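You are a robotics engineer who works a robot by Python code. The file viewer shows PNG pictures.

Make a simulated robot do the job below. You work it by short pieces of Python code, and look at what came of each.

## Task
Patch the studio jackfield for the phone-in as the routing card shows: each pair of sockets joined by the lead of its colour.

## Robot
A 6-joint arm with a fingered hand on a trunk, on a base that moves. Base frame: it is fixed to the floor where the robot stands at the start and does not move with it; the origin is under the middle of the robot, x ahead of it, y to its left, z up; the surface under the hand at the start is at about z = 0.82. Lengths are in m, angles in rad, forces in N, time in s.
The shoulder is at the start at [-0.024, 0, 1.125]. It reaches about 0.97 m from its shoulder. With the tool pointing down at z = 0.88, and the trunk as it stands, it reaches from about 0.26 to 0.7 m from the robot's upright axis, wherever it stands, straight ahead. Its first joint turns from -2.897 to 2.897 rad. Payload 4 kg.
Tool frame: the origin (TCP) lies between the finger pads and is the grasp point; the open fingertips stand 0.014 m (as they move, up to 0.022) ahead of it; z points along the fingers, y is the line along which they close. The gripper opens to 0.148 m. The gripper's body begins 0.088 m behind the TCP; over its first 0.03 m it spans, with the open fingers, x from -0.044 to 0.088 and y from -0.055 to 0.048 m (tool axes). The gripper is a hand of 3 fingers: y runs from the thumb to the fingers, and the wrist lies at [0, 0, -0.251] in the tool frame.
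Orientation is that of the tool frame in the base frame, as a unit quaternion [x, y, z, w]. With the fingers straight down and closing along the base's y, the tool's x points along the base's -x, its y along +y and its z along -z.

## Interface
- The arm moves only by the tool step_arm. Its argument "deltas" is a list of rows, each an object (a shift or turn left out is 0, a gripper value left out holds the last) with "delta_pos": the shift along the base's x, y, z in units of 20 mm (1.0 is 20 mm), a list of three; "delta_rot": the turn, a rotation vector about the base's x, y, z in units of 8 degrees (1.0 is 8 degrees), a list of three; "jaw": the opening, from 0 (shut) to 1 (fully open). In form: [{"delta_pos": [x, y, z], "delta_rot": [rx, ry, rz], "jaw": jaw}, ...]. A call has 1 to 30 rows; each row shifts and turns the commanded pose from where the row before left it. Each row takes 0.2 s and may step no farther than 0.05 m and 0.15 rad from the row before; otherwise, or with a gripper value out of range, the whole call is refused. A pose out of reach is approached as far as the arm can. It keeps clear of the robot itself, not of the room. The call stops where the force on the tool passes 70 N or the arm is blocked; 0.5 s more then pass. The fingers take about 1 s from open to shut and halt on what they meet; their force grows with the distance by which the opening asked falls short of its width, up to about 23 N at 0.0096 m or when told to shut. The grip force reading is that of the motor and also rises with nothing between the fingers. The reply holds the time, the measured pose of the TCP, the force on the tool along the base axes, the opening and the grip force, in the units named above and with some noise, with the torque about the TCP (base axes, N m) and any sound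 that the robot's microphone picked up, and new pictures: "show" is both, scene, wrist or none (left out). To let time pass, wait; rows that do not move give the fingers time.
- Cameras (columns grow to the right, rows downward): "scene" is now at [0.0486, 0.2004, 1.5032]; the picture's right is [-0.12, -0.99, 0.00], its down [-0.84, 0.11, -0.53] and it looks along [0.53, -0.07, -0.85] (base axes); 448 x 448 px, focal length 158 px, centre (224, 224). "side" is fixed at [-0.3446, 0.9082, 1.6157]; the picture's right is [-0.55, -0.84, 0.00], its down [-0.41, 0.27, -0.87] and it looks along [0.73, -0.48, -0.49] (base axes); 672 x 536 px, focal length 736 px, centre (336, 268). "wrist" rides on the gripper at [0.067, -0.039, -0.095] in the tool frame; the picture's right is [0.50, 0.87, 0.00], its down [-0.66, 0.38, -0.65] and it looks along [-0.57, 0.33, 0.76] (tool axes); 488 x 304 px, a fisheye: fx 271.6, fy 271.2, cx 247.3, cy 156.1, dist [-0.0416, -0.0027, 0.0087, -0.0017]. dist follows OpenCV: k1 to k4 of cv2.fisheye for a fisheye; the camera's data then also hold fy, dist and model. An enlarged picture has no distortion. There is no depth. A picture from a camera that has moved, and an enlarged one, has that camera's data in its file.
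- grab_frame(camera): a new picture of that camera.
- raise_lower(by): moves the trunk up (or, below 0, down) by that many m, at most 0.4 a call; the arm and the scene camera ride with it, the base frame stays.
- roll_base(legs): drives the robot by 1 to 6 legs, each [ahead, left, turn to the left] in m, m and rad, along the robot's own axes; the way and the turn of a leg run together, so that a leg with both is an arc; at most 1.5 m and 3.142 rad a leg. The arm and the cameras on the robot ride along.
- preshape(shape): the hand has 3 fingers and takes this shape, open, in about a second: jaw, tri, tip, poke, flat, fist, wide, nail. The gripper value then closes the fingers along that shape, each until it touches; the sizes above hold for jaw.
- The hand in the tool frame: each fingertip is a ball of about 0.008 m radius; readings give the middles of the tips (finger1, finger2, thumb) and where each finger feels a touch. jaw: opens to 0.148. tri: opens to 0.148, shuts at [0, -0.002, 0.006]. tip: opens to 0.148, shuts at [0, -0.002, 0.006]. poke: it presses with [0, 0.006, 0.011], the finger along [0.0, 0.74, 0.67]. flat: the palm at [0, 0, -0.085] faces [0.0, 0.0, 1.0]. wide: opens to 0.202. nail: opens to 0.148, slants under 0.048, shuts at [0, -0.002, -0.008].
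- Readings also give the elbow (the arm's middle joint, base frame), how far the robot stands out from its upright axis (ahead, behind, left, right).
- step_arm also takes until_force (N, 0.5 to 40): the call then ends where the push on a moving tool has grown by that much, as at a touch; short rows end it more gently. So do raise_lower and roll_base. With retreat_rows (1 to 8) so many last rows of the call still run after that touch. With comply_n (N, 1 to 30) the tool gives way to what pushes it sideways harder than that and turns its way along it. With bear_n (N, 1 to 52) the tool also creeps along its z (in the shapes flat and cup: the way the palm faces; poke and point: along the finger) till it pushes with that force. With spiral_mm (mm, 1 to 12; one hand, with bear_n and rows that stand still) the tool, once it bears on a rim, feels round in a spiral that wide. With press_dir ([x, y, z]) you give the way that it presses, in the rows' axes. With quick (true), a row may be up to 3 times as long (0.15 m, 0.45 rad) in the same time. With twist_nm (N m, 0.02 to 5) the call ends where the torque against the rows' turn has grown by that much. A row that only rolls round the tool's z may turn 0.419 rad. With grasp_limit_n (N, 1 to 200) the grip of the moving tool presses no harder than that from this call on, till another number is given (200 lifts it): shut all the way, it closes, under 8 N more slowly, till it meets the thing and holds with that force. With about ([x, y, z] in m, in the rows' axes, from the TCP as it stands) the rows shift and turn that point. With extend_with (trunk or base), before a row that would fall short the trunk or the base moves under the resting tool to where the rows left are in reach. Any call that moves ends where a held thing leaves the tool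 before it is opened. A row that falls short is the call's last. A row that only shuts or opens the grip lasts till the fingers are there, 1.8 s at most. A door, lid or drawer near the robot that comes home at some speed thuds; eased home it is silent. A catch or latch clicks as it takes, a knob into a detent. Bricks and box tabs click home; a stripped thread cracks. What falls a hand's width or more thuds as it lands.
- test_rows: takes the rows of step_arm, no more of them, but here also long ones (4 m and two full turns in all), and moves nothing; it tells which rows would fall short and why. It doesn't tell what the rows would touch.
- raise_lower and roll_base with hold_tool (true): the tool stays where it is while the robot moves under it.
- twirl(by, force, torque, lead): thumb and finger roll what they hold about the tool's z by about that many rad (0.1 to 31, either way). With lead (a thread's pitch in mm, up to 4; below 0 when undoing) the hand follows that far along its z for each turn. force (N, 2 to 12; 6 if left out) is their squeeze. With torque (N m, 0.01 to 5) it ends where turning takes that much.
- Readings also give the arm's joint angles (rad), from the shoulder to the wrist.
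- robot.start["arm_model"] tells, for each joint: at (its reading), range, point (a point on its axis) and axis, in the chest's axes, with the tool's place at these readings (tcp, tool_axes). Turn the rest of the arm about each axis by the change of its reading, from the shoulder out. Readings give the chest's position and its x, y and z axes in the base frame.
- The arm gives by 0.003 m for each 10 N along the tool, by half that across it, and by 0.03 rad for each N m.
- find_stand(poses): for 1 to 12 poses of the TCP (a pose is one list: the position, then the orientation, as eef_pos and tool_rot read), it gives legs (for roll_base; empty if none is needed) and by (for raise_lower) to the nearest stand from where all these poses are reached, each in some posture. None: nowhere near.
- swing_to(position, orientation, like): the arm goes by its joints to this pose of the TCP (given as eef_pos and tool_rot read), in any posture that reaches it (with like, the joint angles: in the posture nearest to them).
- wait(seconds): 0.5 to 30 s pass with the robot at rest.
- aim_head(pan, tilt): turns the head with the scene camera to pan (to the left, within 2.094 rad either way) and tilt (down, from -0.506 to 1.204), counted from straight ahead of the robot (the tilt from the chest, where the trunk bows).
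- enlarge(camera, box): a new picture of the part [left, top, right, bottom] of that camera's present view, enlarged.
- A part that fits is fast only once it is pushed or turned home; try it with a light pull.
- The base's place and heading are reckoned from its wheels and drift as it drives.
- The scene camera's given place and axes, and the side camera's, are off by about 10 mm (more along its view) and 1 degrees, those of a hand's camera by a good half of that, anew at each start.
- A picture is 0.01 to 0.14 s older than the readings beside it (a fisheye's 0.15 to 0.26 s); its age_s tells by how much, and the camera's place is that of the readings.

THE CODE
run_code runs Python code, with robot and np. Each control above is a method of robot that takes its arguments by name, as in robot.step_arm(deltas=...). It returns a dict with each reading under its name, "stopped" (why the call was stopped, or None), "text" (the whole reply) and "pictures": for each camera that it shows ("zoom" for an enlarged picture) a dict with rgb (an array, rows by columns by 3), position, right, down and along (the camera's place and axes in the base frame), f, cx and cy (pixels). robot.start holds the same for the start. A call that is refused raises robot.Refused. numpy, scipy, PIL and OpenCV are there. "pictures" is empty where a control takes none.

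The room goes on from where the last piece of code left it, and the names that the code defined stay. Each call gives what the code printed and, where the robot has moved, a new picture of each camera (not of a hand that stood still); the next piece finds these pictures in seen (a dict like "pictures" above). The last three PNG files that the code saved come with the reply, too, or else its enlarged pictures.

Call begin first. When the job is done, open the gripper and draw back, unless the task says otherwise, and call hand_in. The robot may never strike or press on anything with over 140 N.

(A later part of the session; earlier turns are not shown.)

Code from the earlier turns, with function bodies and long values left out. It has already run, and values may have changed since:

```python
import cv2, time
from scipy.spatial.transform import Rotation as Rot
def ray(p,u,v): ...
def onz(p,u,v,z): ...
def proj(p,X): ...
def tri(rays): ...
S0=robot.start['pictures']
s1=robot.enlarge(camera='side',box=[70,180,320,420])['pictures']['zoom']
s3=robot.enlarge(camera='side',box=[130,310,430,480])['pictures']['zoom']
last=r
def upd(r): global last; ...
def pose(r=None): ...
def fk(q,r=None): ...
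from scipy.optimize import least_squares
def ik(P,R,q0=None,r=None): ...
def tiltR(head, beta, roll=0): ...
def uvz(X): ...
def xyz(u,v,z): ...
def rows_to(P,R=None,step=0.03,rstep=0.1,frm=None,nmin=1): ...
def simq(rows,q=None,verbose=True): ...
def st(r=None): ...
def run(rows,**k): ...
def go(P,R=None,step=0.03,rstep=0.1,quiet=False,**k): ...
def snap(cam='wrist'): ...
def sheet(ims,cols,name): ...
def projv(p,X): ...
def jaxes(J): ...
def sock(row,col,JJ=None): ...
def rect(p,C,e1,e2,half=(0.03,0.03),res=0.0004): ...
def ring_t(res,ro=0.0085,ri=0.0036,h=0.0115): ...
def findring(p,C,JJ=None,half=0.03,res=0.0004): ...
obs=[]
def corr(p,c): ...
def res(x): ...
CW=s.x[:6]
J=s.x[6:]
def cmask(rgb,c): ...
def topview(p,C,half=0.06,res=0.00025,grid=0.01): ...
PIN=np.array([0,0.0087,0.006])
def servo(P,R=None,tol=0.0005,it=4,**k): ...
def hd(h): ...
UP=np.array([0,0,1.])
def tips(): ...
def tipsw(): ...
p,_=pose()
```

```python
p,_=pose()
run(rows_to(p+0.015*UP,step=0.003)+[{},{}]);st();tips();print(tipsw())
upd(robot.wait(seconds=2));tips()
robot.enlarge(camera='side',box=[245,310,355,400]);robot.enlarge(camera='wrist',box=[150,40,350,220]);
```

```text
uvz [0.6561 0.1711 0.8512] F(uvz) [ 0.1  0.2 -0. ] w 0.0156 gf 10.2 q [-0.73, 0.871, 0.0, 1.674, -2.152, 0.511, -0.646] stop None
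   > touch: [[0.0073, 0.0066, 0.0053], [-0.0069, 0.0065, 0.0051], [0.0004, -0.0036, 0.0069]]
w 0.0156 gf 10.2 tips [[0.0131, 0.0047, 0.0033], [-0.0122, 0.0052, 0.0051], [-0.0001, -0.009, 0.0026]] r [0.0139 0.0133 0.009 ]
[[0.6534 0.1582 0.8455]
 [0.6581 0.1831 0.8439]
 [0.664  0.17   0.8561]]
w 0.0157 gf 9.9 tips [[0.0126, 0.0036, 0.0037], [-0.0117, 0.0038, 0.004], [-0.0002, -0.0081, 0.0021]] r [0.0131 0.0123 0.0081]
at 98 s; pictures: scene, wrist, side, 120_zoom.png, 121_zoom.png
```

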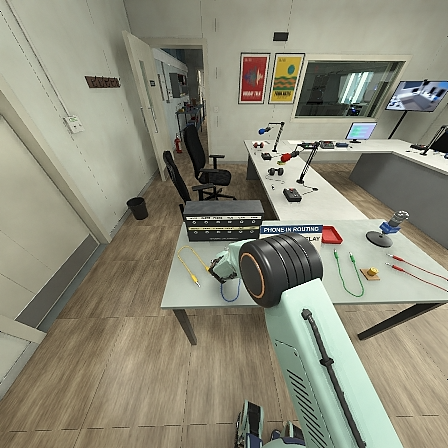

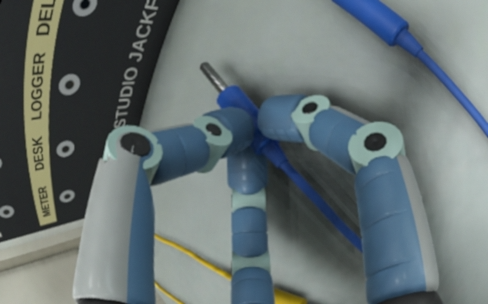

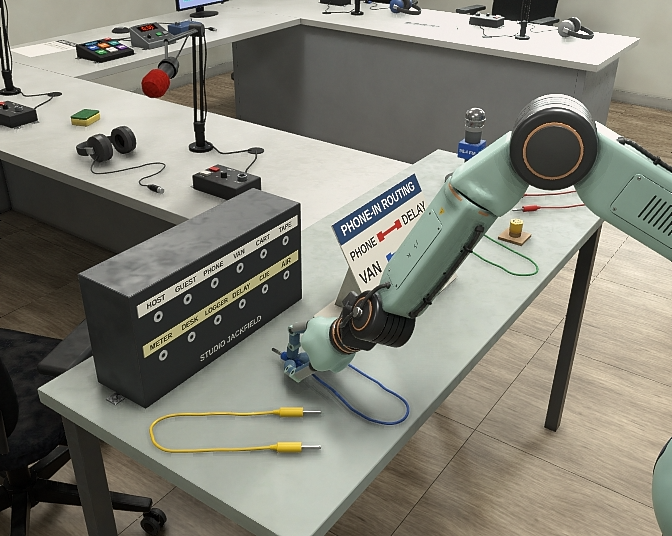

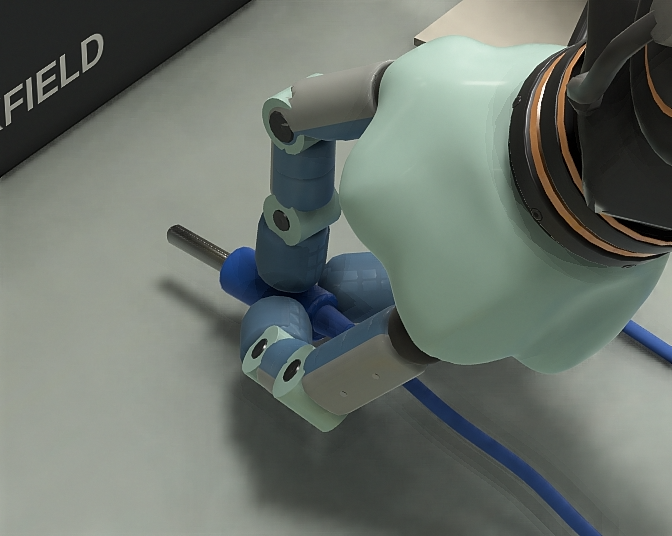

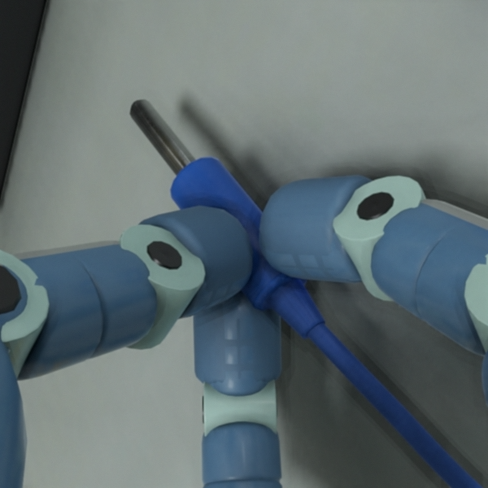

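```python
def zoom(cam,box): return dict(robot.enlarge(camera=cam,box=[float(b) for b in box])['pictures']['zoom'])
wf=snap();wz=zoom('wrist',[20,50,120,180])
for rc in [(1,3),(1,2)]:
    a=findring(corr(wf,CW),sock(*rc));b=findring(corr(wz,CW),sock(*rc))
    print(rc,[(uvz(x[2]-sock(*rc))*1000).round(2) if x else None for x in (a,b)])
print({k:v for k,v in wz.items() if k!='rgb'});print({k:v for k,v in wf.items() if k!='rgb'})
# side calibration
so=[];pick={(0,1):(254,304),(0,6):(538,135),(1,1):(265,391),(1,6):(540,212)}
def fit_side(obs,c0=np.zeros(6)):
    def f(c):
        return np.r_[np.concatenate([(projv(corr(p,c),X)-uv)/sg for p,X,uv,sg in obs]),c[:3]/0.012,c[3:]/0.018]
    s=least_squares(f,c0);return s.x,s.fun
CS,_=fit_side([(s1,sock(*k),np.array(v),1.0) for k,v in pick.items()])
for row in (0,1):
    for col in range(1,7):
        f=findring(corr(s1,CS),sock(row,col));so.append((s1,sock(row,col),f[0],0.5))
so+=[(s3,xyz(0.6623,0.170,0.8265),np.array([366,207.]),2.0)]
CS,fun=fit_side(so,CS);print(CS,fun.round(1))
```

```text
(1, 3) [array([-0.  , -0.19, -1.02]), array([ 0.  ,  0.18, -1.29])]
(1, 2) [array([-0.  , -0.2 , -0.95]), array([-0.  ,  0.4 , -1.33])]
{'position': array([0.5191, 0.324 , 0.9425]), 'right': array([-0.4526, -0.6196, -0.6413]), 'down': array([-0.8683,  0.4702,  0.1585]), 'along': array([ 0.2032,  0.6286, -0.7507]), 'f': 631.3, 'cx': 811.9, 'cy': 394.5, 'age_s': 0.229}
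{'position': array([0.5191, 0.324 , 0.9425]), 'right': array([-0.4526, -0.6196, -0.6413]), 'down': array([-0.8683,  0.4702,  0.1585]), 'along': array([ 0.2032,  0.6286, -0.7507]), 'f': 271.6, 'cx': 247.3, 'cy': 156.1, 'fy': 271.2, 'dist': array([-0.0416, -0.0027,  0.0087, -0.0017]), 'model': 'fisheye', 'age_s': 0.229, 'eef': (array([0.5474, 0.4002, 0.8511]), Rotation.from_matrix(array([[ 0.2272, -0.6541,  0.7215],
                            [-0.9739, -0.1532,  0.1678],
                            [ 0.0008, -0.7408, -0.6718]])))}
[-0.0027  0.0019 -0.0048 -0.0062  0.008  -0.0074] [-0.1  0.  -0.  -0.1  0.  -0.1  0.  -0.1  0.1 -0.1 -0.1  0.1  0.   0.1  0.   0.1  0.1  0.1  0.1 -0.   0.1  0.1  0.   0.1 -0.7 -0.6 -0.2  0.2 -0.4
 -0.3  0.4 -0.4]
at 98 s; pictures: scene, wrist, side, 125_zoom.png
```

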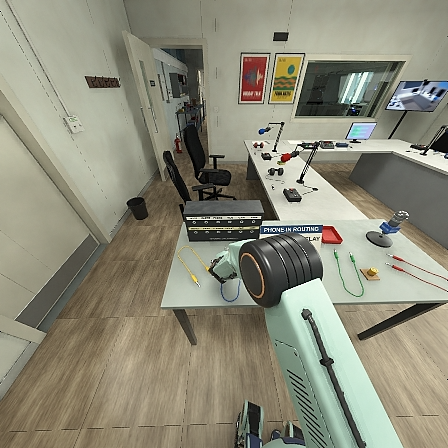

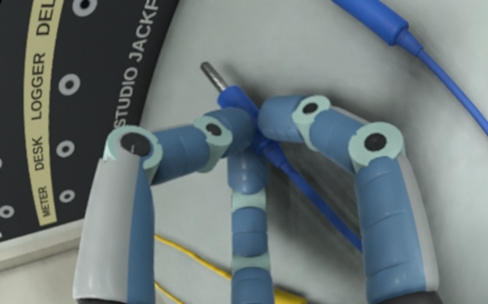

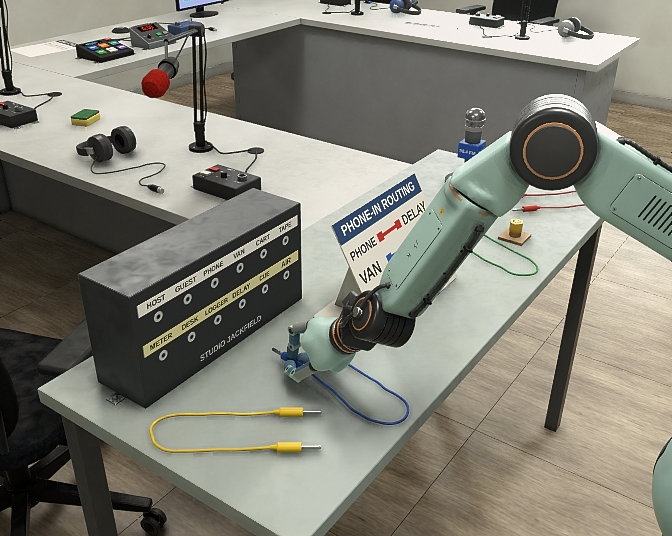

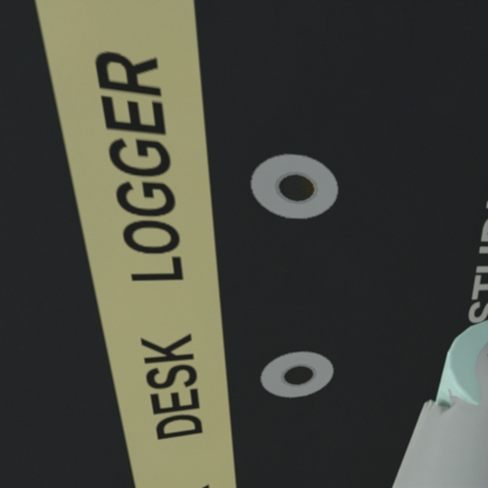

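```python
from scipy.optimize import minimize
from scipy.ndimage import map_coordinates
OFF=0.5
obs=[(k,r_,c_,uv+0.5) for k,r_,c_,uv in obs]
s=least_squares(res,np.r_[CW,J],loss='soft_l1');CW=s.x[:6];J=s.x[6:];print(CW,J)
so=[(p,X,uv+0.5,sg) for p,X,uv,sg in so];CS,_=fit_side(so,CS)
LP,RP,LB,RB=0.028,0.00317,0.036,0.007
def unit(v): return v/np.linalg.norm(v)
def sil(p,T,d,smax=0.042):
    w=unit(T-0.02*d-p['position']);e=unit(np.cross(d,w));g=np.cross(e,d)  # g: across axis, away from the camera
    if g@w<0:g=-g
    X=[];N=[]
    for sg in (1,-1):
        for s_ in np.linspace(0.004,0.022,10): X.append(T-s_*d+sg*RP*e);N.append(sg*e)
        for s_ in np.linspace(LP+0.001,smax,8): X.append(T-s_*d+sg*RB*e);N.append(sg*e)
    f=unit(d-(d@w)*w)
    for a in np.linspace(-1.2,1.2,9):
        m=np.cos(a)*f+np.sin(a)*e;X.append(T-RP*d+RP*m);N.append(m)
    gg=g if d@w>0 else -g
    for a in (-1.3,-1.1,-0.9,-0.7,0.7,0.9,1.1,1.3):
        X.append(T-LP*d+RB*(np.cos(a)*gg+np.sin(a)*e));N.append(unit(np.cos(a)*f+0.5*np.sin(a)*e))
    return np.array(X),np.array(N)
def fitplug(pics,T0,d0,G=None,smax=0.042,sigs=(0.0012,0.0006,0.0003),zfix=None):
    e1=unit(np.cross(d0,[0.01,0.02,1]));e2=np.cross(e1,d0)
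    def par(x):
        d=unit(d0+(x[3]*e1+x[4]*e2)/0.03*1e-3);return T0-0.02*d0+x[:3]*1e-3+0.02*d,d
    x=np.zeros(5)
    for sg in sigs:
        ims=[]
        for p in pics:
            k=p['f']/((T0-p['position'])@p['along'])
            ims.append(cv2.GaussianBlur(np.sqrt(p['rgb'].astype(np.float32)),(0,0),max(0.7,sg*k*0.7)))
        def cost(x):
            T,d=par(x);c=0
            for p,im in zip(pics,ims):
                X,N=sil(p,T,d,smax);a=projv(p,X+sg*N)-0.5;b=projv(p,X-sg*N)-0.5
                D=np.array([map_coordinates(im[...,i],a[:,::-1].T,order=1)-map_coordinates(im[...,i],b[:,::-1].T,order=1) for i in range(3)])
                c-=np.mean(np.sqrt(np.linalg.norm(D,axis=0)+0.3))
            if G is not None: c+=0.02*(np.linalg.norm(np.cross(G-T,d))/0.001)**2
            if zfix is not None: c+=0.2*((T[2]-zfix)/0.001)**2+0.2*(d[2]/0.02)**2
            return c
        o=minimize(cost,x,method='Nelder-Mead',options=dict(initial_simplex=np.vstack([x,x+np.eye(5)*sg*1500]),xatol=0.02,fatol=1e-4,maxfev=900));x=o.x
    return (*par(x),o.fun)
def overlay(p,T,d,extra=(),smax=0.063):
    im=p['rgb'].copy();X,_=sil(p,T,d,smax)
    for uv in projv(p,X): cv2.circle(im,tuple(int(round((a-0.5)*16)) for a in uv),20,(255,0,255),-1,cv2.LINE_AA,4)
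    for Y in extra:
        uv=projv(p,Y);cv2.drawMarker(im,tuple(int(a) for a in uv),(0,255,0),cv2.MARKER_CROSS,11,1)
    return im
def zw(X,half=75):
    g=corr(robot.grab_frame(camera='wrist')['pictures']['wrist'],CW);u,v=projv(g,X)
    u=np.clip(u,half,488-half);v=np.clip(v,half,304-half)
    return corr(zoom('wrist',[u-half,v-half,u+half,v+half]),CW)
def zs(X,half=45):
    u,v=projv(corr(S0['side'],CS),X);u=np.clip(u,half*1.25,672-half*1.25);v=np.clip(v,half,536-half)
    return corr(zoom('side',[u-half*1.25,v-half,u+half*1.25,v+half]),CS)
p,R=pose()
G=p+R.apply([0,0.0065,0.0052]);d0=R.apply([0,-np.sin(np.radians(42)),np.cos(np.radians(42))]);T0=G+0.057*d0
a=zw(T0-0.025*d0);b=zs(T0-0.02*d0)
T,d,c=fitplug([a,b],T0,d0)
print('tip tool',R.inv().apply(T-p),'d tool',R.inv().apply(d),'d uvz',uvz(d),'G off',(G-T)@d,np.cross(G-T,d),c)
sheet([overlay(a,T,d),overlay(b,T,d)],2,'fit.png')
```

```text
[-0.003   0.0012 -0.0019 -0.0112  0.0098  0.0064] [0.6133 0.6088 0.973  0.3761 0.0642 0.0751]
tip tool [-0.0018 -0.0316  0.0484] d tool [ 0.0478 -0.6172  0.7854] d uvz [ 0.9786 -0.1933 -0.0703] G off -0.05736203282582921 [ 0.0009 -0.0031  0.0046] -3.0297470092773438
at 98 s; pictures: fit.png
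```

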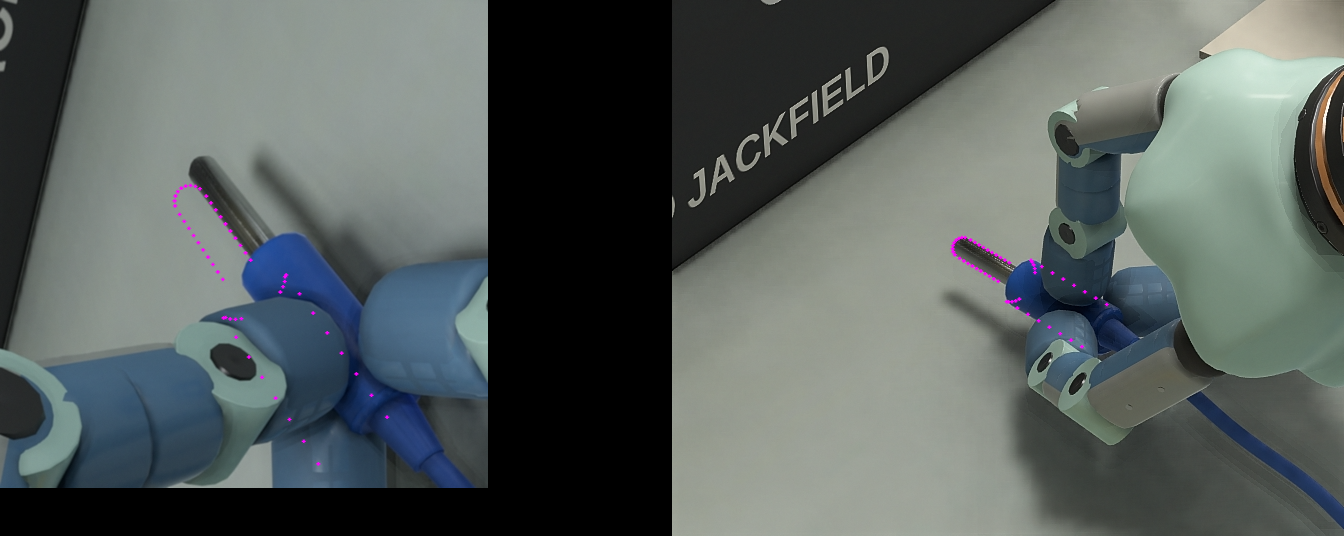

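```python
Tm,e1=tri([ray(a,196,158),ray(b,281,240)]);Em,e2=tri([ray(a,432,460),ray(b,456,348)])
print(e1,e2,np.linalg.norm(Tm-Em),R.inv().apply(Tm-p),R.inv().apply(unit(Tm-Em)))
for LP in (0.024,0.025,0.026,0.027,0.028):
    T,d,c=fitplug([a,b],Tm,unit(Tm-Em),sigs=(0.0006,0.0003),smax=0.036)
    print(LP,'tip tool',R.inv().apply(T-p),'d uvz',uvz(d),c)
LP=0.026
T,d,c=fitplug([a,b],Tm,unit(Tm-Em),sigs=(0.0006,0.0003),smax=0.036)
sheet([overlay(a,T,d),overlay(b,T,d)],2,'fit.png')
```

```text
[0.0005839717382106029, 0.0005839717382103855] [0.0009385665902984911, 0.000938566590298474] 0.07873303420033188 [ 0.0024 -0.0323  0.0558] [ 0.0291 -0.6467  0.7622]
0.024 tip tool [ 0.0022 -0.0313  0.0549] d uvz [ 0.9853 -0.1651 -0.0437] -3.5018556118011475
0.025 tip tool [ 0.0022 -0.0313  0.0548] d uvz [ 0.9848 -0.1689 -0.0407] -3.5490550994873047
0.026 tip tool [ 0.0022 -0.0313  0.0548] d uvz [ 0.9849 -0.168  -0.0413] -3.594095230102539
0.027 tip tool [ 0.0022 -0.0313  0.0549] d uvz [ 0.9845 -0.1694 -0.0463] -3.631244659423828
0.028 tip tool [ 0.0023 -0.0313  0.055 ] d uvz [ 0.9837 -0.1733 -0.0478] -3.5725510120391846
at 98 s; pictures: fit.png
```

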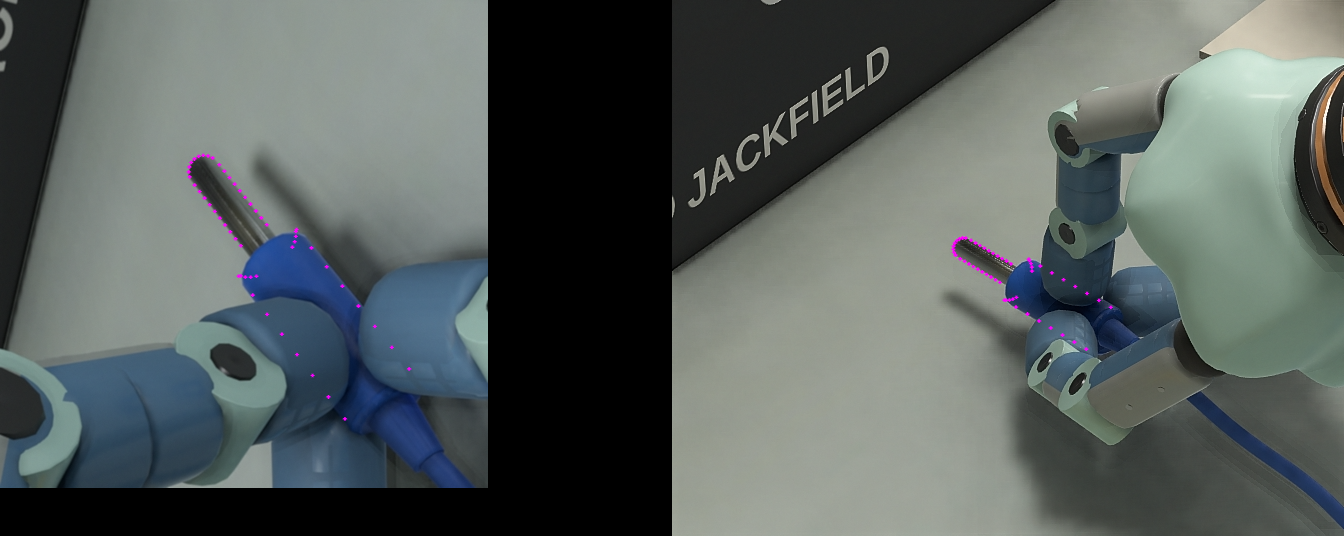

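```python
def sil(p,T,d,smax=0.042):
    w=unit(T-0.02*d-p['position']);e=unit(np.cross(d,w));g=np.cross(e,d)
    if g@w<0:g=-g
    X=[];N=[]
    for sg in (1,-1):
        for s_ in np.linspace(0.004,0.020,10): X.append(T-s_*d+sg*RP*e);N.append(sg*e)
        for s_ in np.linspace(LP+0.001,smax,6): X.append(T-s_*d+sg*RB*e);N.append(sg*e)
    f=unit(d-(d@w)*w)
    for a in np.linspace(-1.2,1.2,9):
        m=np.cos(a)*f+np.sin(a)*e;X.append(T-RP*d+RP*m);N.append(m)
    gg=-g if d@w>0 else g
    for a in (-1.2,-1.0,-0.8,-0.6,-0.2,0.2,0.6,0.8,1.0,1.2):
        X.append(T-LP*d+RB*(np.cos(a)*gg+np.sin(a)*e));N.append(unit(np.cos(a)*f+0.5*np.sin(a)*e))
    return np.array(X),np.array(N)
for LP,RP,RB in [(0.028,0.003,0.007),(0.029,0.003,0.007),(0.030,0.003,0.007),(0.029,0.00317,0.007),(0.029,0.003,0.0066),(0.029,0.003,0.0073)]:
    T,d,c=fitplug([a,b],Tm,unit(Tm-Em),sigs=(0.0006,0.0003),smax=0.037)
    print(LP,RP,RB,'tip tool',R.inv().apply(T-p),'d uvz',uvz(d),c)
LP,RP,RB=0.029,0.003,0.007
T,d,c=fitplug([a,b],Tm,unit(Tm-Em),sigs=(0.0006,0.0003),smax=0.037)
sheet([overlay(a,T,d),overlay(b,T,d)],2,'fit.png')
```

```text
0.028 0.003 0.007 tip tool [ 0.0019 -0.0314  0.054 ] d uvz [ 0.9901 -0.1404 -0.0004] -3.6296443939208984
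0.029 0.003 0.007 tip tool [ 0.0021 -0.0314  0.0544] d uvz [ 0.9876 -0.1555 -0.0231] -3.907291889190674
0.03 0.003 0.007 tip tool [ 0.0022 -0.0314  0.0549] d uvz [ 0.9847 -0.1676 -0.0482] -4.020269870758057
0.029 0.00317 0.007 tip tool [ 0.0021 -0.0313  0.0545] d uvz [ 0.9875 -0.1556 -0.0253] -3.867178440093994
0.029 0.003 0.0066 tip tool [ 0.0022 -0.0314  0.0546] d uvz [ 0.9859 -0.1645 -0.0306] -3.832148551940918
0.029 0.003 0.0073 tip tool [ 0.002  -0.0313  0.0542] d uvz [ 0.9884 -0.1504 -0.022 ] -3.886564254760742
at 98 s; pictures: fit.png
```

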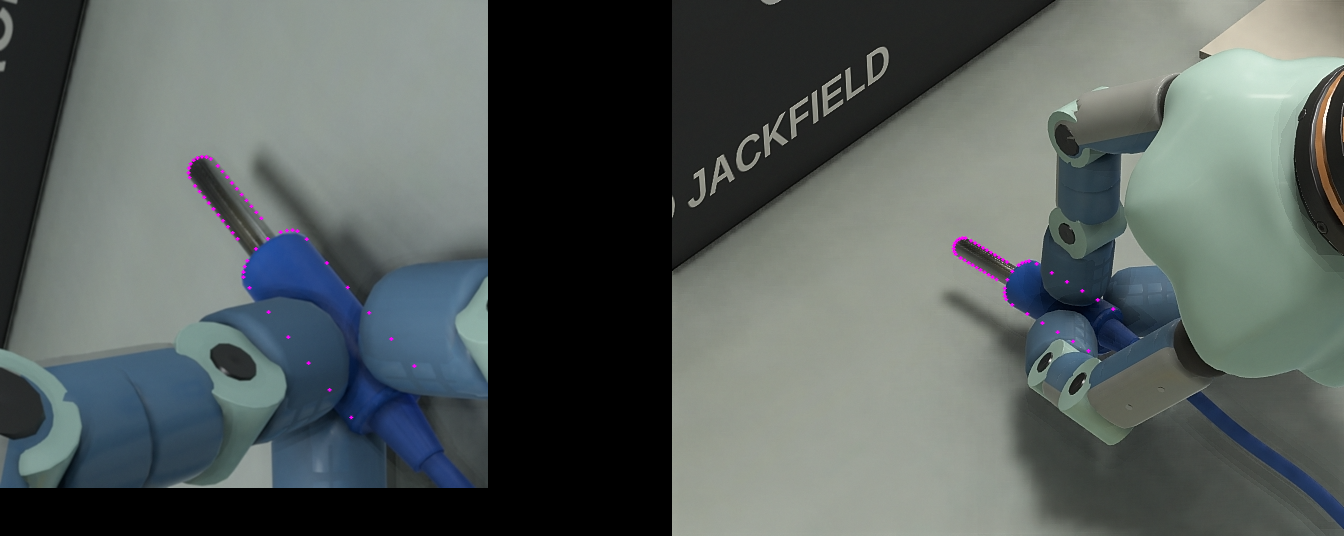

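```python
LP,RP,RB=0.030,0.003,0.007
H0=np.degrees(J[3]);n,t=jaxes(J)
p,R=pose()
P=p-0.11*n-0.005*t
rows=rows_to(P,R,step=0.012);simq(rows);print(robot.test_rows(deltas=rows)['text'])
go(P,R,step=0.012);tips()
```

```text
[[-0.7333  0.8586  0.      1.715  -2.1848  0.5303 -0.6022  0.    ]
 [-0.7397  0.8443  0.      1.7559 -2.212   0.5487 -0.5641  0.    ]
 [-0.7464  0.8307  0.      1.7959 -2.2365  0.5674 -0.5285  0.    ]
 [-0.7534  0.8178  0.      1.8349 -2.2584  0.5864 -0.495   0.    ]
 [-0.7607  0.8055  0.      1.8731 -2.2781  0.6056 -0.4634  0.    ]
 [-0.7683  0.7939  0.      1.9105 -2.2957  0.625  -0.4335  0.    ]
 [-0.7762  0.7829  0.      1.9471 -2.3114  0.6446 -0.4051  0.    ]
 [-0.7845  0.7726  0.      1.9831 -2.3253  0.6643 -0.3778  0.    ]
 [-0.7932  0.7629  0.      2.0183 -2.3377  0.6842 -0.3517  0.    ]
 [-0.8023  0.7538  0.      2.0529 -2.3485  0.7042 -0.3266  0.    ]]
every row is in reach
fingertips at the last pose, as now bent (base frame): [[0.45, 0.342, 0.847], [0.445, 0.367, 0.846], [0.453, 0.356, 0.857]]
uvz [0.546  0.1666 0.8511] F(uvz) [-0.2 -0.1 -0.4] w 0.0164 gf 10.7 q [-0.803, 0.756, 0.0, 2.047, -2.347, 0.702, -0.33] stop None
   > touch: [[0.0066, 0.007, 0.0057], [-0.0077, 0.0054, 0.005], [0.0002, -0.0049, 0.0079]]
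   err mm [-0.2228  0.3481  0.    ] rot err deg 0.11
w 0.0164 gf 10.7 tips [[0.0132, 0.0044, 0.005], [-0.0114, 0.0037, 0.0051], [0.0001, -0.0094, 0.0022]] r [0.0139 0.012  0.0094]
at 101 s; pictures: scene, wrist, side
```

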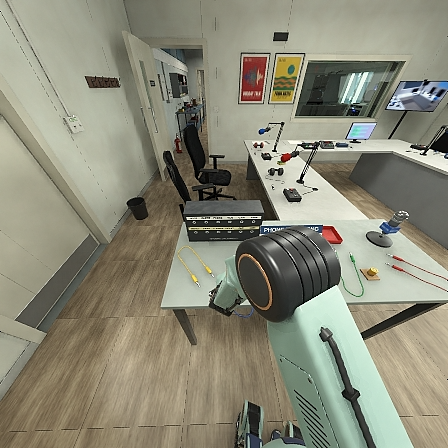

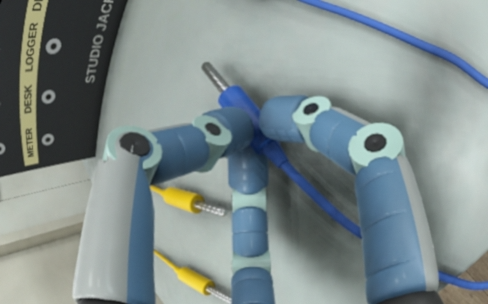

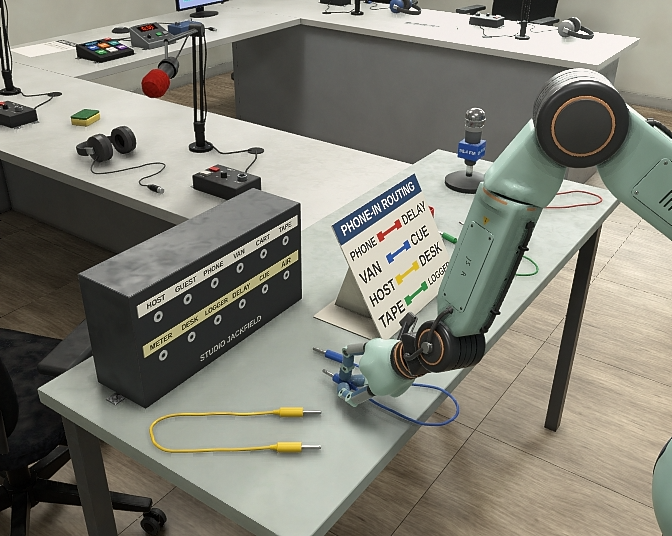

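```python
def putdown(maxd=0.02,rise=0.06):
    p,_=pose()
    run(rows_to(p-maxd*UP,step=0.0015),until_force=1.5);st()
    upd(robot.step_arm(deltas=[{'jaw':0.25},{},{},{}]))
    p,_=pose();run(rows_to(p+rise*UP,step=0.012));st()
putdown(rise=0.07)
go(xyz(0.60,0.125,0.93),tiltR(H0-10,42,-15))
upd(robot.step_arm(deltas=[{'jaw':0.45},{},{}]))
w=corr(snap(),CW);b=zs(xyz(0.58,0.1,0.827),80)
sheet([topview(w,xyz(0.62,0.1,0.8265),0.1,0.0004),topview(b,xyz(0.62,0.1,0.8265),0.1,0.0004)],2,'top.png')
```

```text
STOPPED stopped in row 13: the force on the tool changed by as much as was asked; the commanded pose now lies on the row's line, as far along as the tool got
uvz [0.5461 0.1666 0.8372] F(uvz) [0.4 0.  1.3] w 0.0163 gf 10.3 q [-0.801, 0.792, 0.0, 2.037, -2.37, 0.721, -0.3] stop stopped in row 13: the force on the tool changed by as much as was asked; the commanded pose now lies on the row's line, as far along as the tool got
   > touch: [[0.0077, 0.0062, 0.0049], [-0.0065, 0.0061, 0.005], [0.0004, -0.0031, 0.0065]]
   > stopped in row 13: the force on the tool changed by as much as was asked; the commanded pose now lies on the row's line, as far along as the tool got
uvz [0.5455 0.1653 0.9066] F(uvz) [-0.9  0.7 -0.4] w 0.037 gf 0.1 q [-0.815, 0.613, 0.0, 2.086, -2.234, 0.637, -0.459] stop None
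uvz [0.6014 0.1267 0.9316] F(uvz) [ 0.4  0.6 -0.3] w 0.037 gf 0.0 q [-0.782, 0.654, 0.0, 1.866, -1.817, 0.682, -1.08] stop None
   err mm [0.6327 2.085  1.6   ] rot err deg 0.55
at 112 s; pictures: scene, wrist, side, top.png
```

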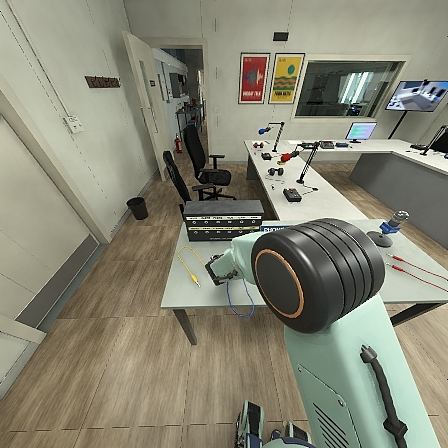

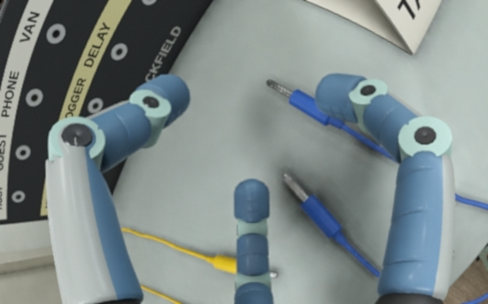

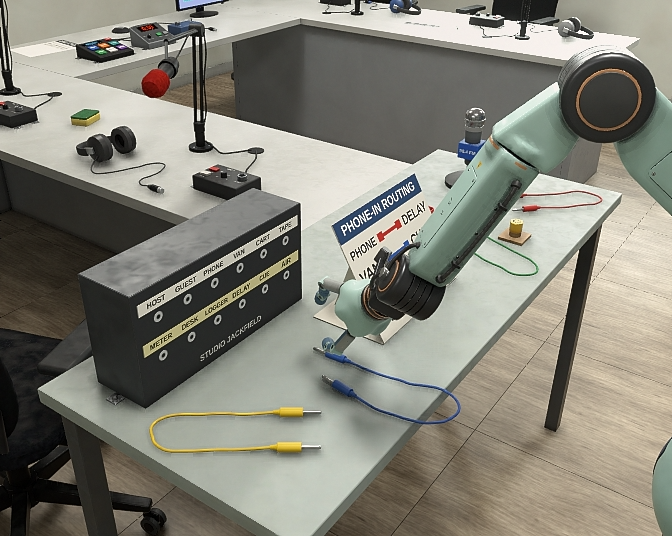

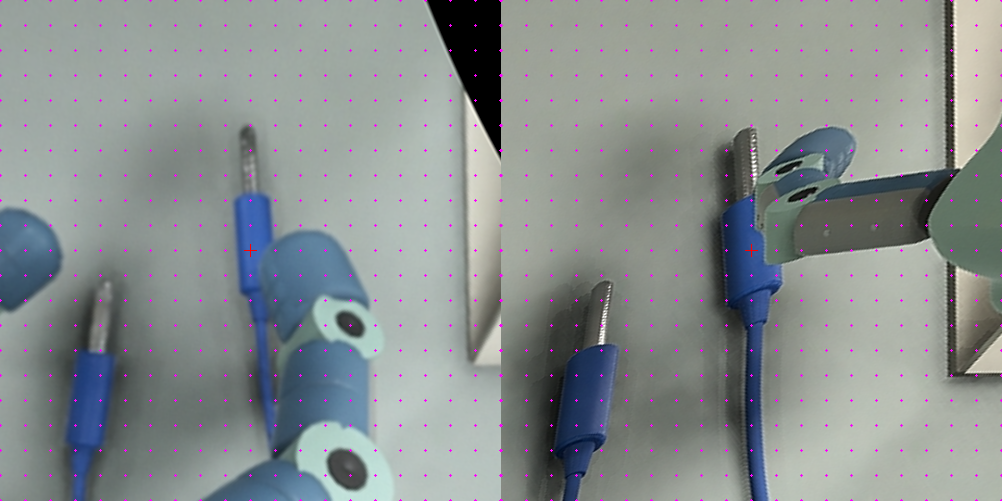

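```python
ZP=0.8265
def locate(T0,h0,side=False,name='fit.png'):
    d0=hd(h0);pics=[zw(T0-0.025*d0,60)]+([zs(T0-0.02*d0)] if side else [])
    T,d,c=fitplug(pics,T0,d0,zfix=ZP,smax=0.06)
    h=np.degrees(np.arctan2(d[1],d[0]));print('plug tip uvz',uvz(T),'rel heading',round(h-H0,1),'cost',round(c,2))
    sheet([overlay(q,T,d) for q in pics],2,name);return T,h
def gpose(T,h,beta=43,s=0.055):
    R=tiltR(h,beta);return np.array([T[0],T[1],0.828])-s*hd(h)-R.apply(PIN),R
Tb,hb=xyz(0.6696,0.1016,ZP),H0+3.5
Pg,Rg=gpose(Tb,hb)
upd(robot.step_arm(deltas=[{'jaw':0.3}]))
simq(rows_to(Pg+0.025*UP,Rg))
go(Pg+0.025*UP,Rg,step=0.015,rstep=0.06)
Tb,hb=locate(Tb,hb)
```

```text
[[-0.7242  0.6576  0.      1.9136 -2.0319  0.5969 -0.9047  0.    ]
 [-0.6632  0.6738  0.      1.9358 -2.2836  0.5306 -0.7009  0.    ]
 [-0.5994  0.6989  0.      1.9449 -2.5783  0.4911 -0.4612  0.    ]
 [-0.5398  0.7328  0.      1.9375 -2.8623  0.4786 -0.2313  0.0019]]
uvz [0.6182 0.0974 0.8636] F(uvz) [0.5 0.1 0.5] w 0.0441 gf 0.0 q [-0.539, 0.737, 0.0, 1.932, -2.866, 0.485, -0.227] stop None
   err mm [ 2.1308 -0.1808  0.1452] rot err deg 0.7
plug tip uvz [0.6692 0.0996 0.8265] rel heading 4.3 cost -1.84
at 115 s; pictures: scene, wrist, side, fit.png
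```

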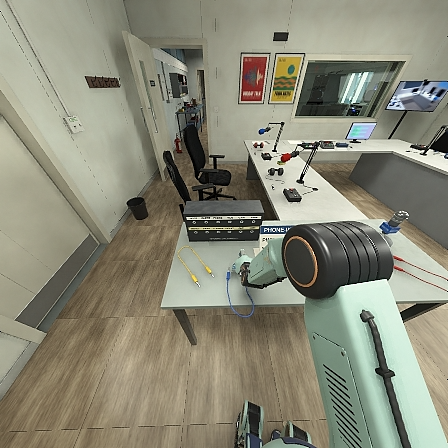

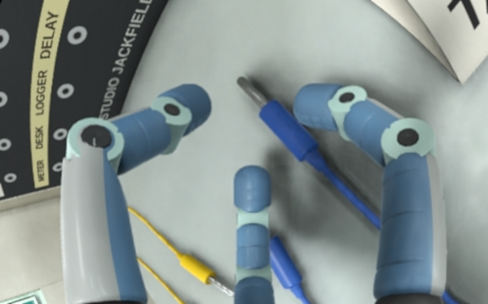

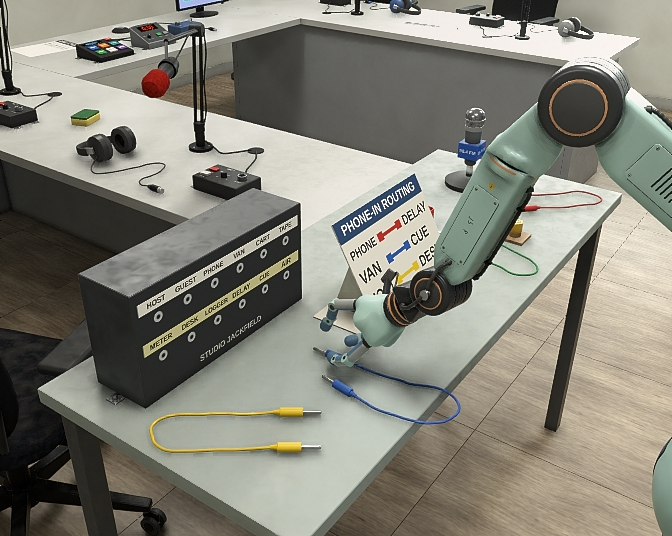

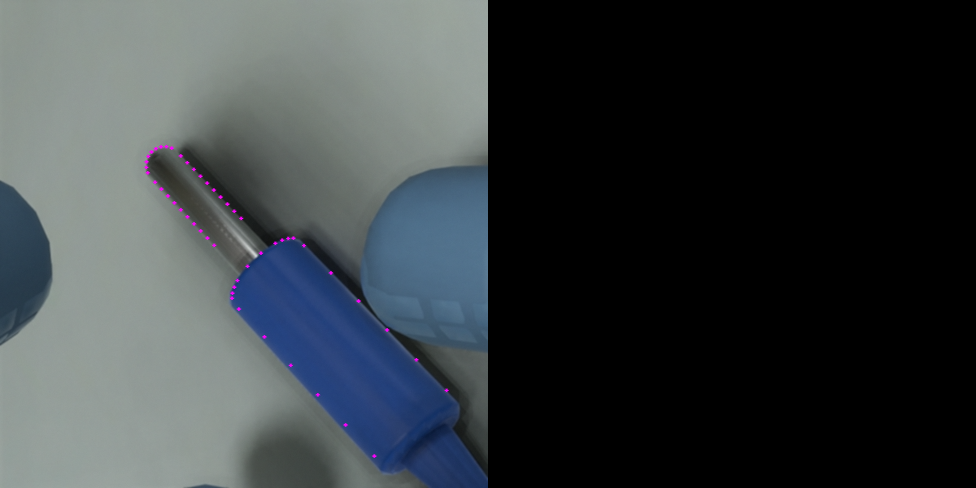

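```python
def grasp(T,h,dh=0,beta=43,s=0.055,jaw=0.08):
    R=tiltR(h+dh,beta);P=np.array([T[0],T[1],0.828])-s*hd(h)-R.apply(PIN)
    upd(robot.step_arm(deltas=[{'jaw':0.24},{},{}]))
    go(P+0.018*UP,R,step=0.006,rstep=0.04,quiet=True)
    p,_=pose();e=P+0.018*UP-p;e[2]=0
    print('lateral err mm',uvz(e)*1000)
    run(rows_to(p+0.7*e-0.008*UP,R,step=0.004),until_force=3)
    if last['stopped']: st();return False
    p,_=pose();run(rows_to(p-0.016*UP,step=0.0015),until_force=2.5);st();tw=tipsw();print(tw)
    if tw[:2,2].mean()>0.8305: print('stopped high');return False
    for j,dz in [(0.19,-0.0012),(0.155,-0.0012),(0.12,-0.0010)]:
        upd(robot.step_arm(deltas=[{'jaw':j,'delta_pos':[0,0,dz/0.02]},{},{}]))
    st()
    upd(robot.step_arm(deltas=[{'jaw':jaw},{},{},{}]));st();tips();print(tipsw())
    return True
ok=grasp(Tb,hb,dh=-5)
if ok:
    p,_=pose();run(rows_to(p+0.015*UP,step=0.003)+[{},{}]);st();tips()
robot.enlarge(camera='side',box=[275,300,385,390]);robot.enlarge(camera='wrist',box=[150,40,350,220]);
```

```text
lateral err mm [-0.1662  0.6447  0.    ]
STOPPED stopped in row 7: the force on the tool changed by as much as was asked; the commanded pose now lies on the row's line, as far along as the tool got
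uvz [0.6152 0.0953 0.8408] F(uvz) [-0.4 -0.   0.9] w 0.0357 gf 0.1 q [-0.557, 0.787, 0.0, 1.915, -2.766, 0.522, -0.25] stop stopped in row 7: the force on the tool changed by as much as was asked; the commanded pose now lies on the row's line, as far along as the tool got
   > touch: [[0.0194, 0.0158, 0.0149], [-0.0191, 0.0162, 0.0152], -]
   > stopped in row 7: the force on the tool changed by as much as was asked; the commanded pose now lies on the row's line, as far along as the tool got
[[0.6117 0.0737 0.8279]
 [0.6119 0.1174 0.8278]
 [0.6367 0.0949 0.8557]]
uvz [0.6148 0.0967 0.8392] F(uvz) [-0.   0.  -0.2] w 0.0176 gf 0.1 q [-0.557, 0.794, 0.0, 1.915, -2.772, 0.527, -0.244] stop stopped in row 3: the held thing left the tool; the commanded pose is now the measured one
   > touch: [[0.0099, 0.0115, 0.0116], [-0.0111, 0.0112, 0.0143], -]
   > stopped in row 3: the held thing left the tool; the commanded pose is now the measured one
uvz [0.6156 0.0954 0.8379] F(uvz) [-0.  -0.   0.3] w 0.0149 gf 7.5 q [-0.557, 0.794, 0.0, 1.915, -2.772, 0.527, -0.244] stop None
   > touch: [[0.007, 0.0063, 0.0054], [-0.0075, 0.0038, 0.0055], [-0.0006, -0.0028, 0.0067]]
w 0.0149 gf 7.5 tips [[0.0119, 0.0038, 0.004], [-0.0133, 0.004, 0.0045], [0.0003, -0.0089, 0.0019]] r [0.0125 0.0139 0.0089]
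[[0.6158 0.0835 0.8324]
 [0.6162 0.1087 0.8319]
 [0.623  0.095  0.8431]]
uvz [0.6167 0.0964 0.8552] F(uvz) [ 0.1 -0.1 -0.1] w 0.0158 gf 9.3 q [-0.557, 0.759, 0.0, 1.923, -2.751, 0.503, -0.267] stop None
   > touch: [[0.0089, 0.0046, 0.0053], [-0.0056, 0.0043, 0.0053], [0.0016, -0.0041, 0.0061]]
w 0.0158 gf 9.3 tips [[0.0131, 0.0041, 0.0038], [-0.0122, 0.0036, 0.0036], [0.0003, -0.0089, 0.0019]] r [0.0137 0.0127 0.0089]
at 128 s; pictures: scene, wrist, side, 156_zoom.png, 157_zoom.png
```

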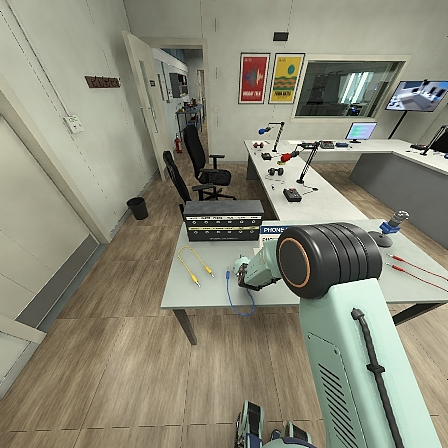

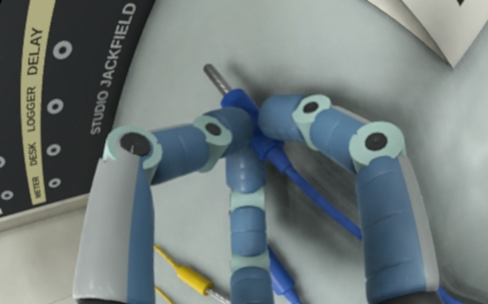

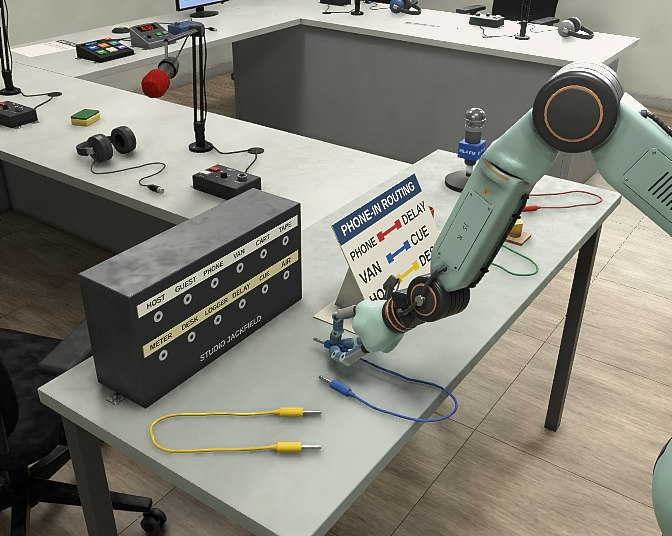

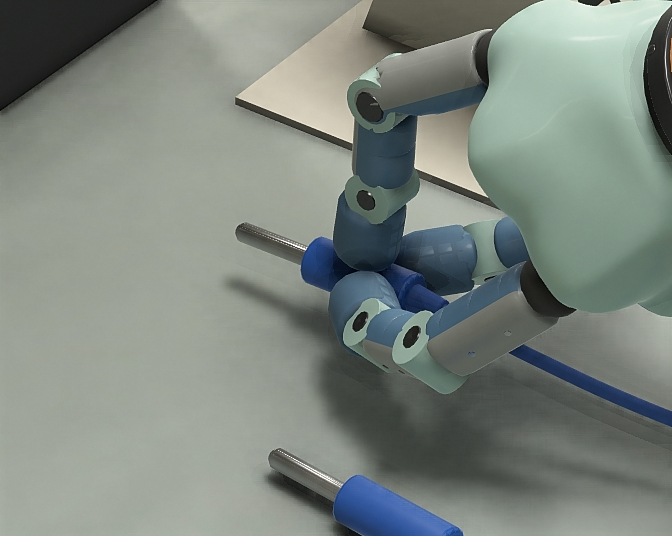

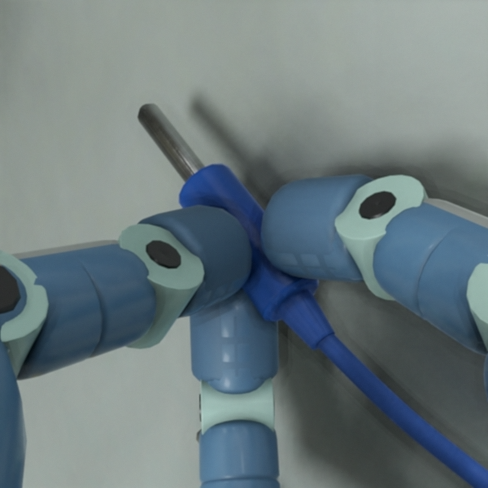

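```python
Tt=np.array([0.002,-0.030,0.052]);dt=unit(np.array([0.02,-0.65,0.76]))
def inhand(side=True,starts=8,update=True,name='fit.png',spread=0.003,extra=()):
    global Tt,dt
    upd(robot.wait(seconds=0.5));p,R=pose();T0=p+R.apply(Tt);d0=R.apply(dt)
    pics=[zw(T0-0.012*d0,65)]+([zs(T0-0.01*d0,40)] if side else [])
    rng=np.random.default_rng(0);best=None
    for k in range(starts):
        T,d,c=fitplug(pics,T0+(rng.normal(size=3)*spread if k else 0),d0,smax=0.038)
        if best is None or c<best[2]: best=(T,d,c)
    T,d,c=best
    a,b=R.inv().apply(T-p),R.inv().apply(d)
    print('tip tool',a,'d tool',b,'| tip uvz',uvz(T),'d uvz',uvz(d),'cost',round(c,2))
    if update: Tt,dt=a,b
    sheet([overlay(q,T,d,extra) for q in pics],2,name);return pics,T,d
pics,T,d=inhand()
```

```text
tip tool [ 0.0032 -0.0278  0.0538] d tool [ 0.0251 -0.6377  0.7699] | tip uvz [0.6749 0.0927 0.8386] d uvz [ 0.9975 -0.0341 -0.062 ] cost -3.72
at 129 s; pictures: scene, wrist, side, fit.png
```

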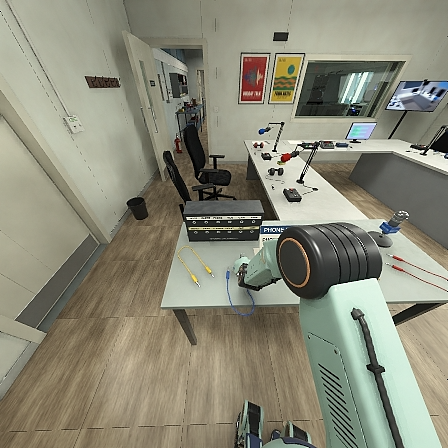

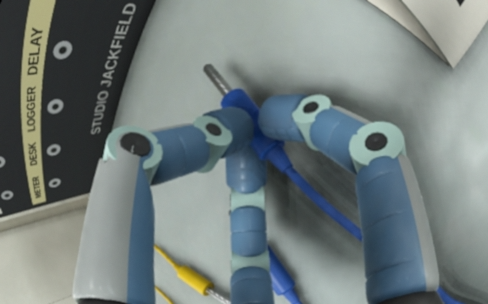

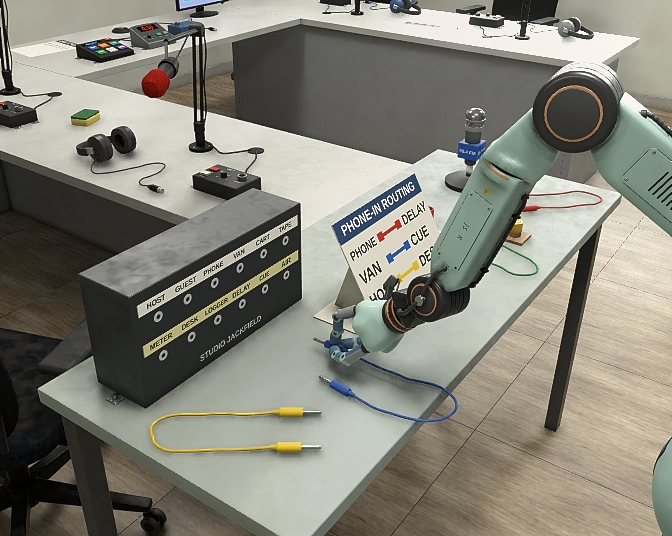

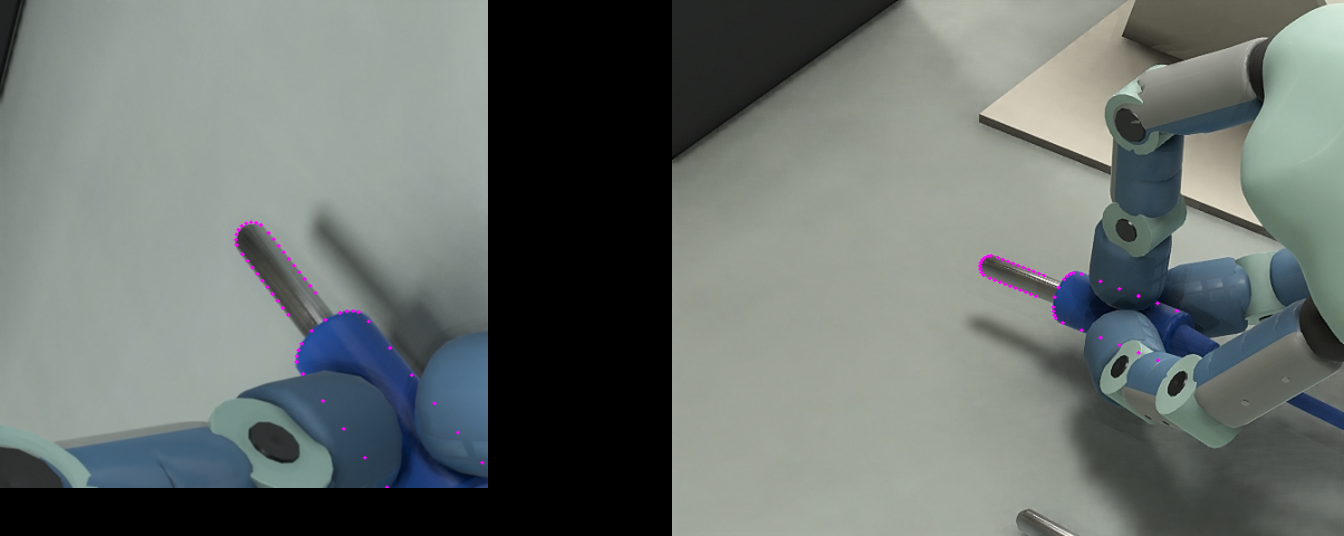

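```python
SPH=[('cam',np.array([0.072,-0.042,-0.10]),0.024),('palm',np.array([0,0,-0.11]),0.052),('w1',np.array([0,0,-0.15]),0.042),('w2',np.array([0,0,-0.19]),0.045),('wrist',np.array([0,0,-0.251]),0.06)]
for nm,e in [('f1',[0.866,0.5,0]),('f2',[-0.866,0.5,0]),('th',[0,-1,0])]:
    e=np.array(e,float)
    SPH+=[(nm+'k',0.050*e+[0,0,-0.043],0.014),(nm+'d',0.030*e+[0,0,-0.013],0.012),(nm+'b',0.038*e+[0,0,-0.088],0.013),(nm+'t',0.012*e+[0,0,0.003],0.009)]
def juvz(X):  # jackfield coordinates as at the first stand
    nn,tt=jaxes(J);D=X-J[:3];return np.array([D@nn+0.7944,D@tt+0.3393,X[2]])
CARD=np.array([[0.57,0.82],[0.70,1.04],[0.745,0.82]],np.float32)
plugged=[]
def clear(P,R,show=True):
    out={}
    for nm,c,r_ in SPH:
        u,v,z=juvz(P+R.apply(c))
        ds={'table':z-0.82-r_}
        d2=max(0,-cv2.pointPolygonTest(CARD*1000,(float(u*1000),float(z*1000)),True)/1000)
        ds['card']=np.hypot(d2,max(0,v-0.022,-0.29-v))-r_
        ds['box']=np.linalg.norm([max(0,0.7944-u,u-0.92),max(0,v-0.39,-0.035-v),max(0,z-1.04)])-r_
        for rc in plugged:
            s_=juvz(sock(*rc));ds[rc]=np.linalg.norm([max(0,0.73-u),v-s_[1],z-s_[2]])-r_-0.007
        for k,x in ds.items():
            if k not in out or x<out[k][0]: out[k]=(round(float(x),3),nm)
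    if show: print(out)
    return out
def insR(roll):
    R=tiltR(H0,40,roll);d=R.apply(dt);ax=np.cross(d,n)
    return Rot.from_rotvec(ax/(np.linalg.norm(ax)+1e-12)*np.arcsin(np.linalg.norm(ax)))*R
def insP(rc,R,gap): return sock(*rc)-gap*n-R.apply(Tt)
for ro in (-20,-30,-40):
    R=insR(ro)
    for gap in (0.06,0.01,-0.03):
        print(ro,gap,ik(insP((1,5),R,gap),R)[0],end=' ');clear(insP((1,5),R,gap),R)
```

```text
-20 0.06 [-0.6238  0.7605  0.      1.736  -2.1947  0.5518 -1.0598] {'table': (0.066, 'f2d'), 'card': (0.015, 'f1k'), 'box': (0.098, 'thd')}
-20 0.01 [-0.6028  0.8436  0.      1.5315 -2.0392  0.4768 -1.2565] {'table': (0.066, 'f2d'), 'card': (0.009, 'cam'), 'box': (0.048, 'thd')}
-20 -0.03 [-0.5884  0.923   0.      1.345  -1.8513  0.4275 -1.4761] {'table': (0.066, 'f2d'), 'card': (0.009, 'cam'), 'box': (0.008, 'thd')}
-30 0.06 [-0.6721  0.8026  0.      1.699  -2.0585  0.6799 -1.2803] {'table': (0.06, 'f2k'), 'card': (0.021, 'f1k'), 'box': (0.098, 'thd')}
-30 0.01 [-0.6474  0.8847  0.      1.4932 -1.9368  0.6139 -1.4563] {'table': (0.06, 'f2k'), 'card': (0.02, 'f1k'), 'box': (0.048, 'thd')}
-30 -0.03 [-0.6304  0.9643  0.      1.3038 -1.7974  0.5699 -1.6381] {'table': (0.06, 'f2k'), 'card': (0.02, 'f1k'), 'box': (0.008, 'thd')}
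-40 0.06 [-0.7135  0.855   0.      1.6553 -1.9823  0.8139 -1.4483] {'table': (0.052, 'f2k'), 'card': (0.029, 'f1k'), 'box': (0.098, 'thd')}
-40 0.01 [-0.6859  0.936   0.      1.4475 -1.8907  0.7518 -1.6072] {'table': (0.052, 'f2k'), 'card': (0.027, 'f1k'), 'box': (0.048, 'thd')}
-40 -0.03 [-0.6668  1.016   0.      1.2543 -1.7857  0.7084 -1.7656] {'table': (0.052, 'f2k'), 'card': (0.027, 'f1k'), 'box': (0.008, 'thd')}
at 129 s; pictures: none, as the robot has not moved
```

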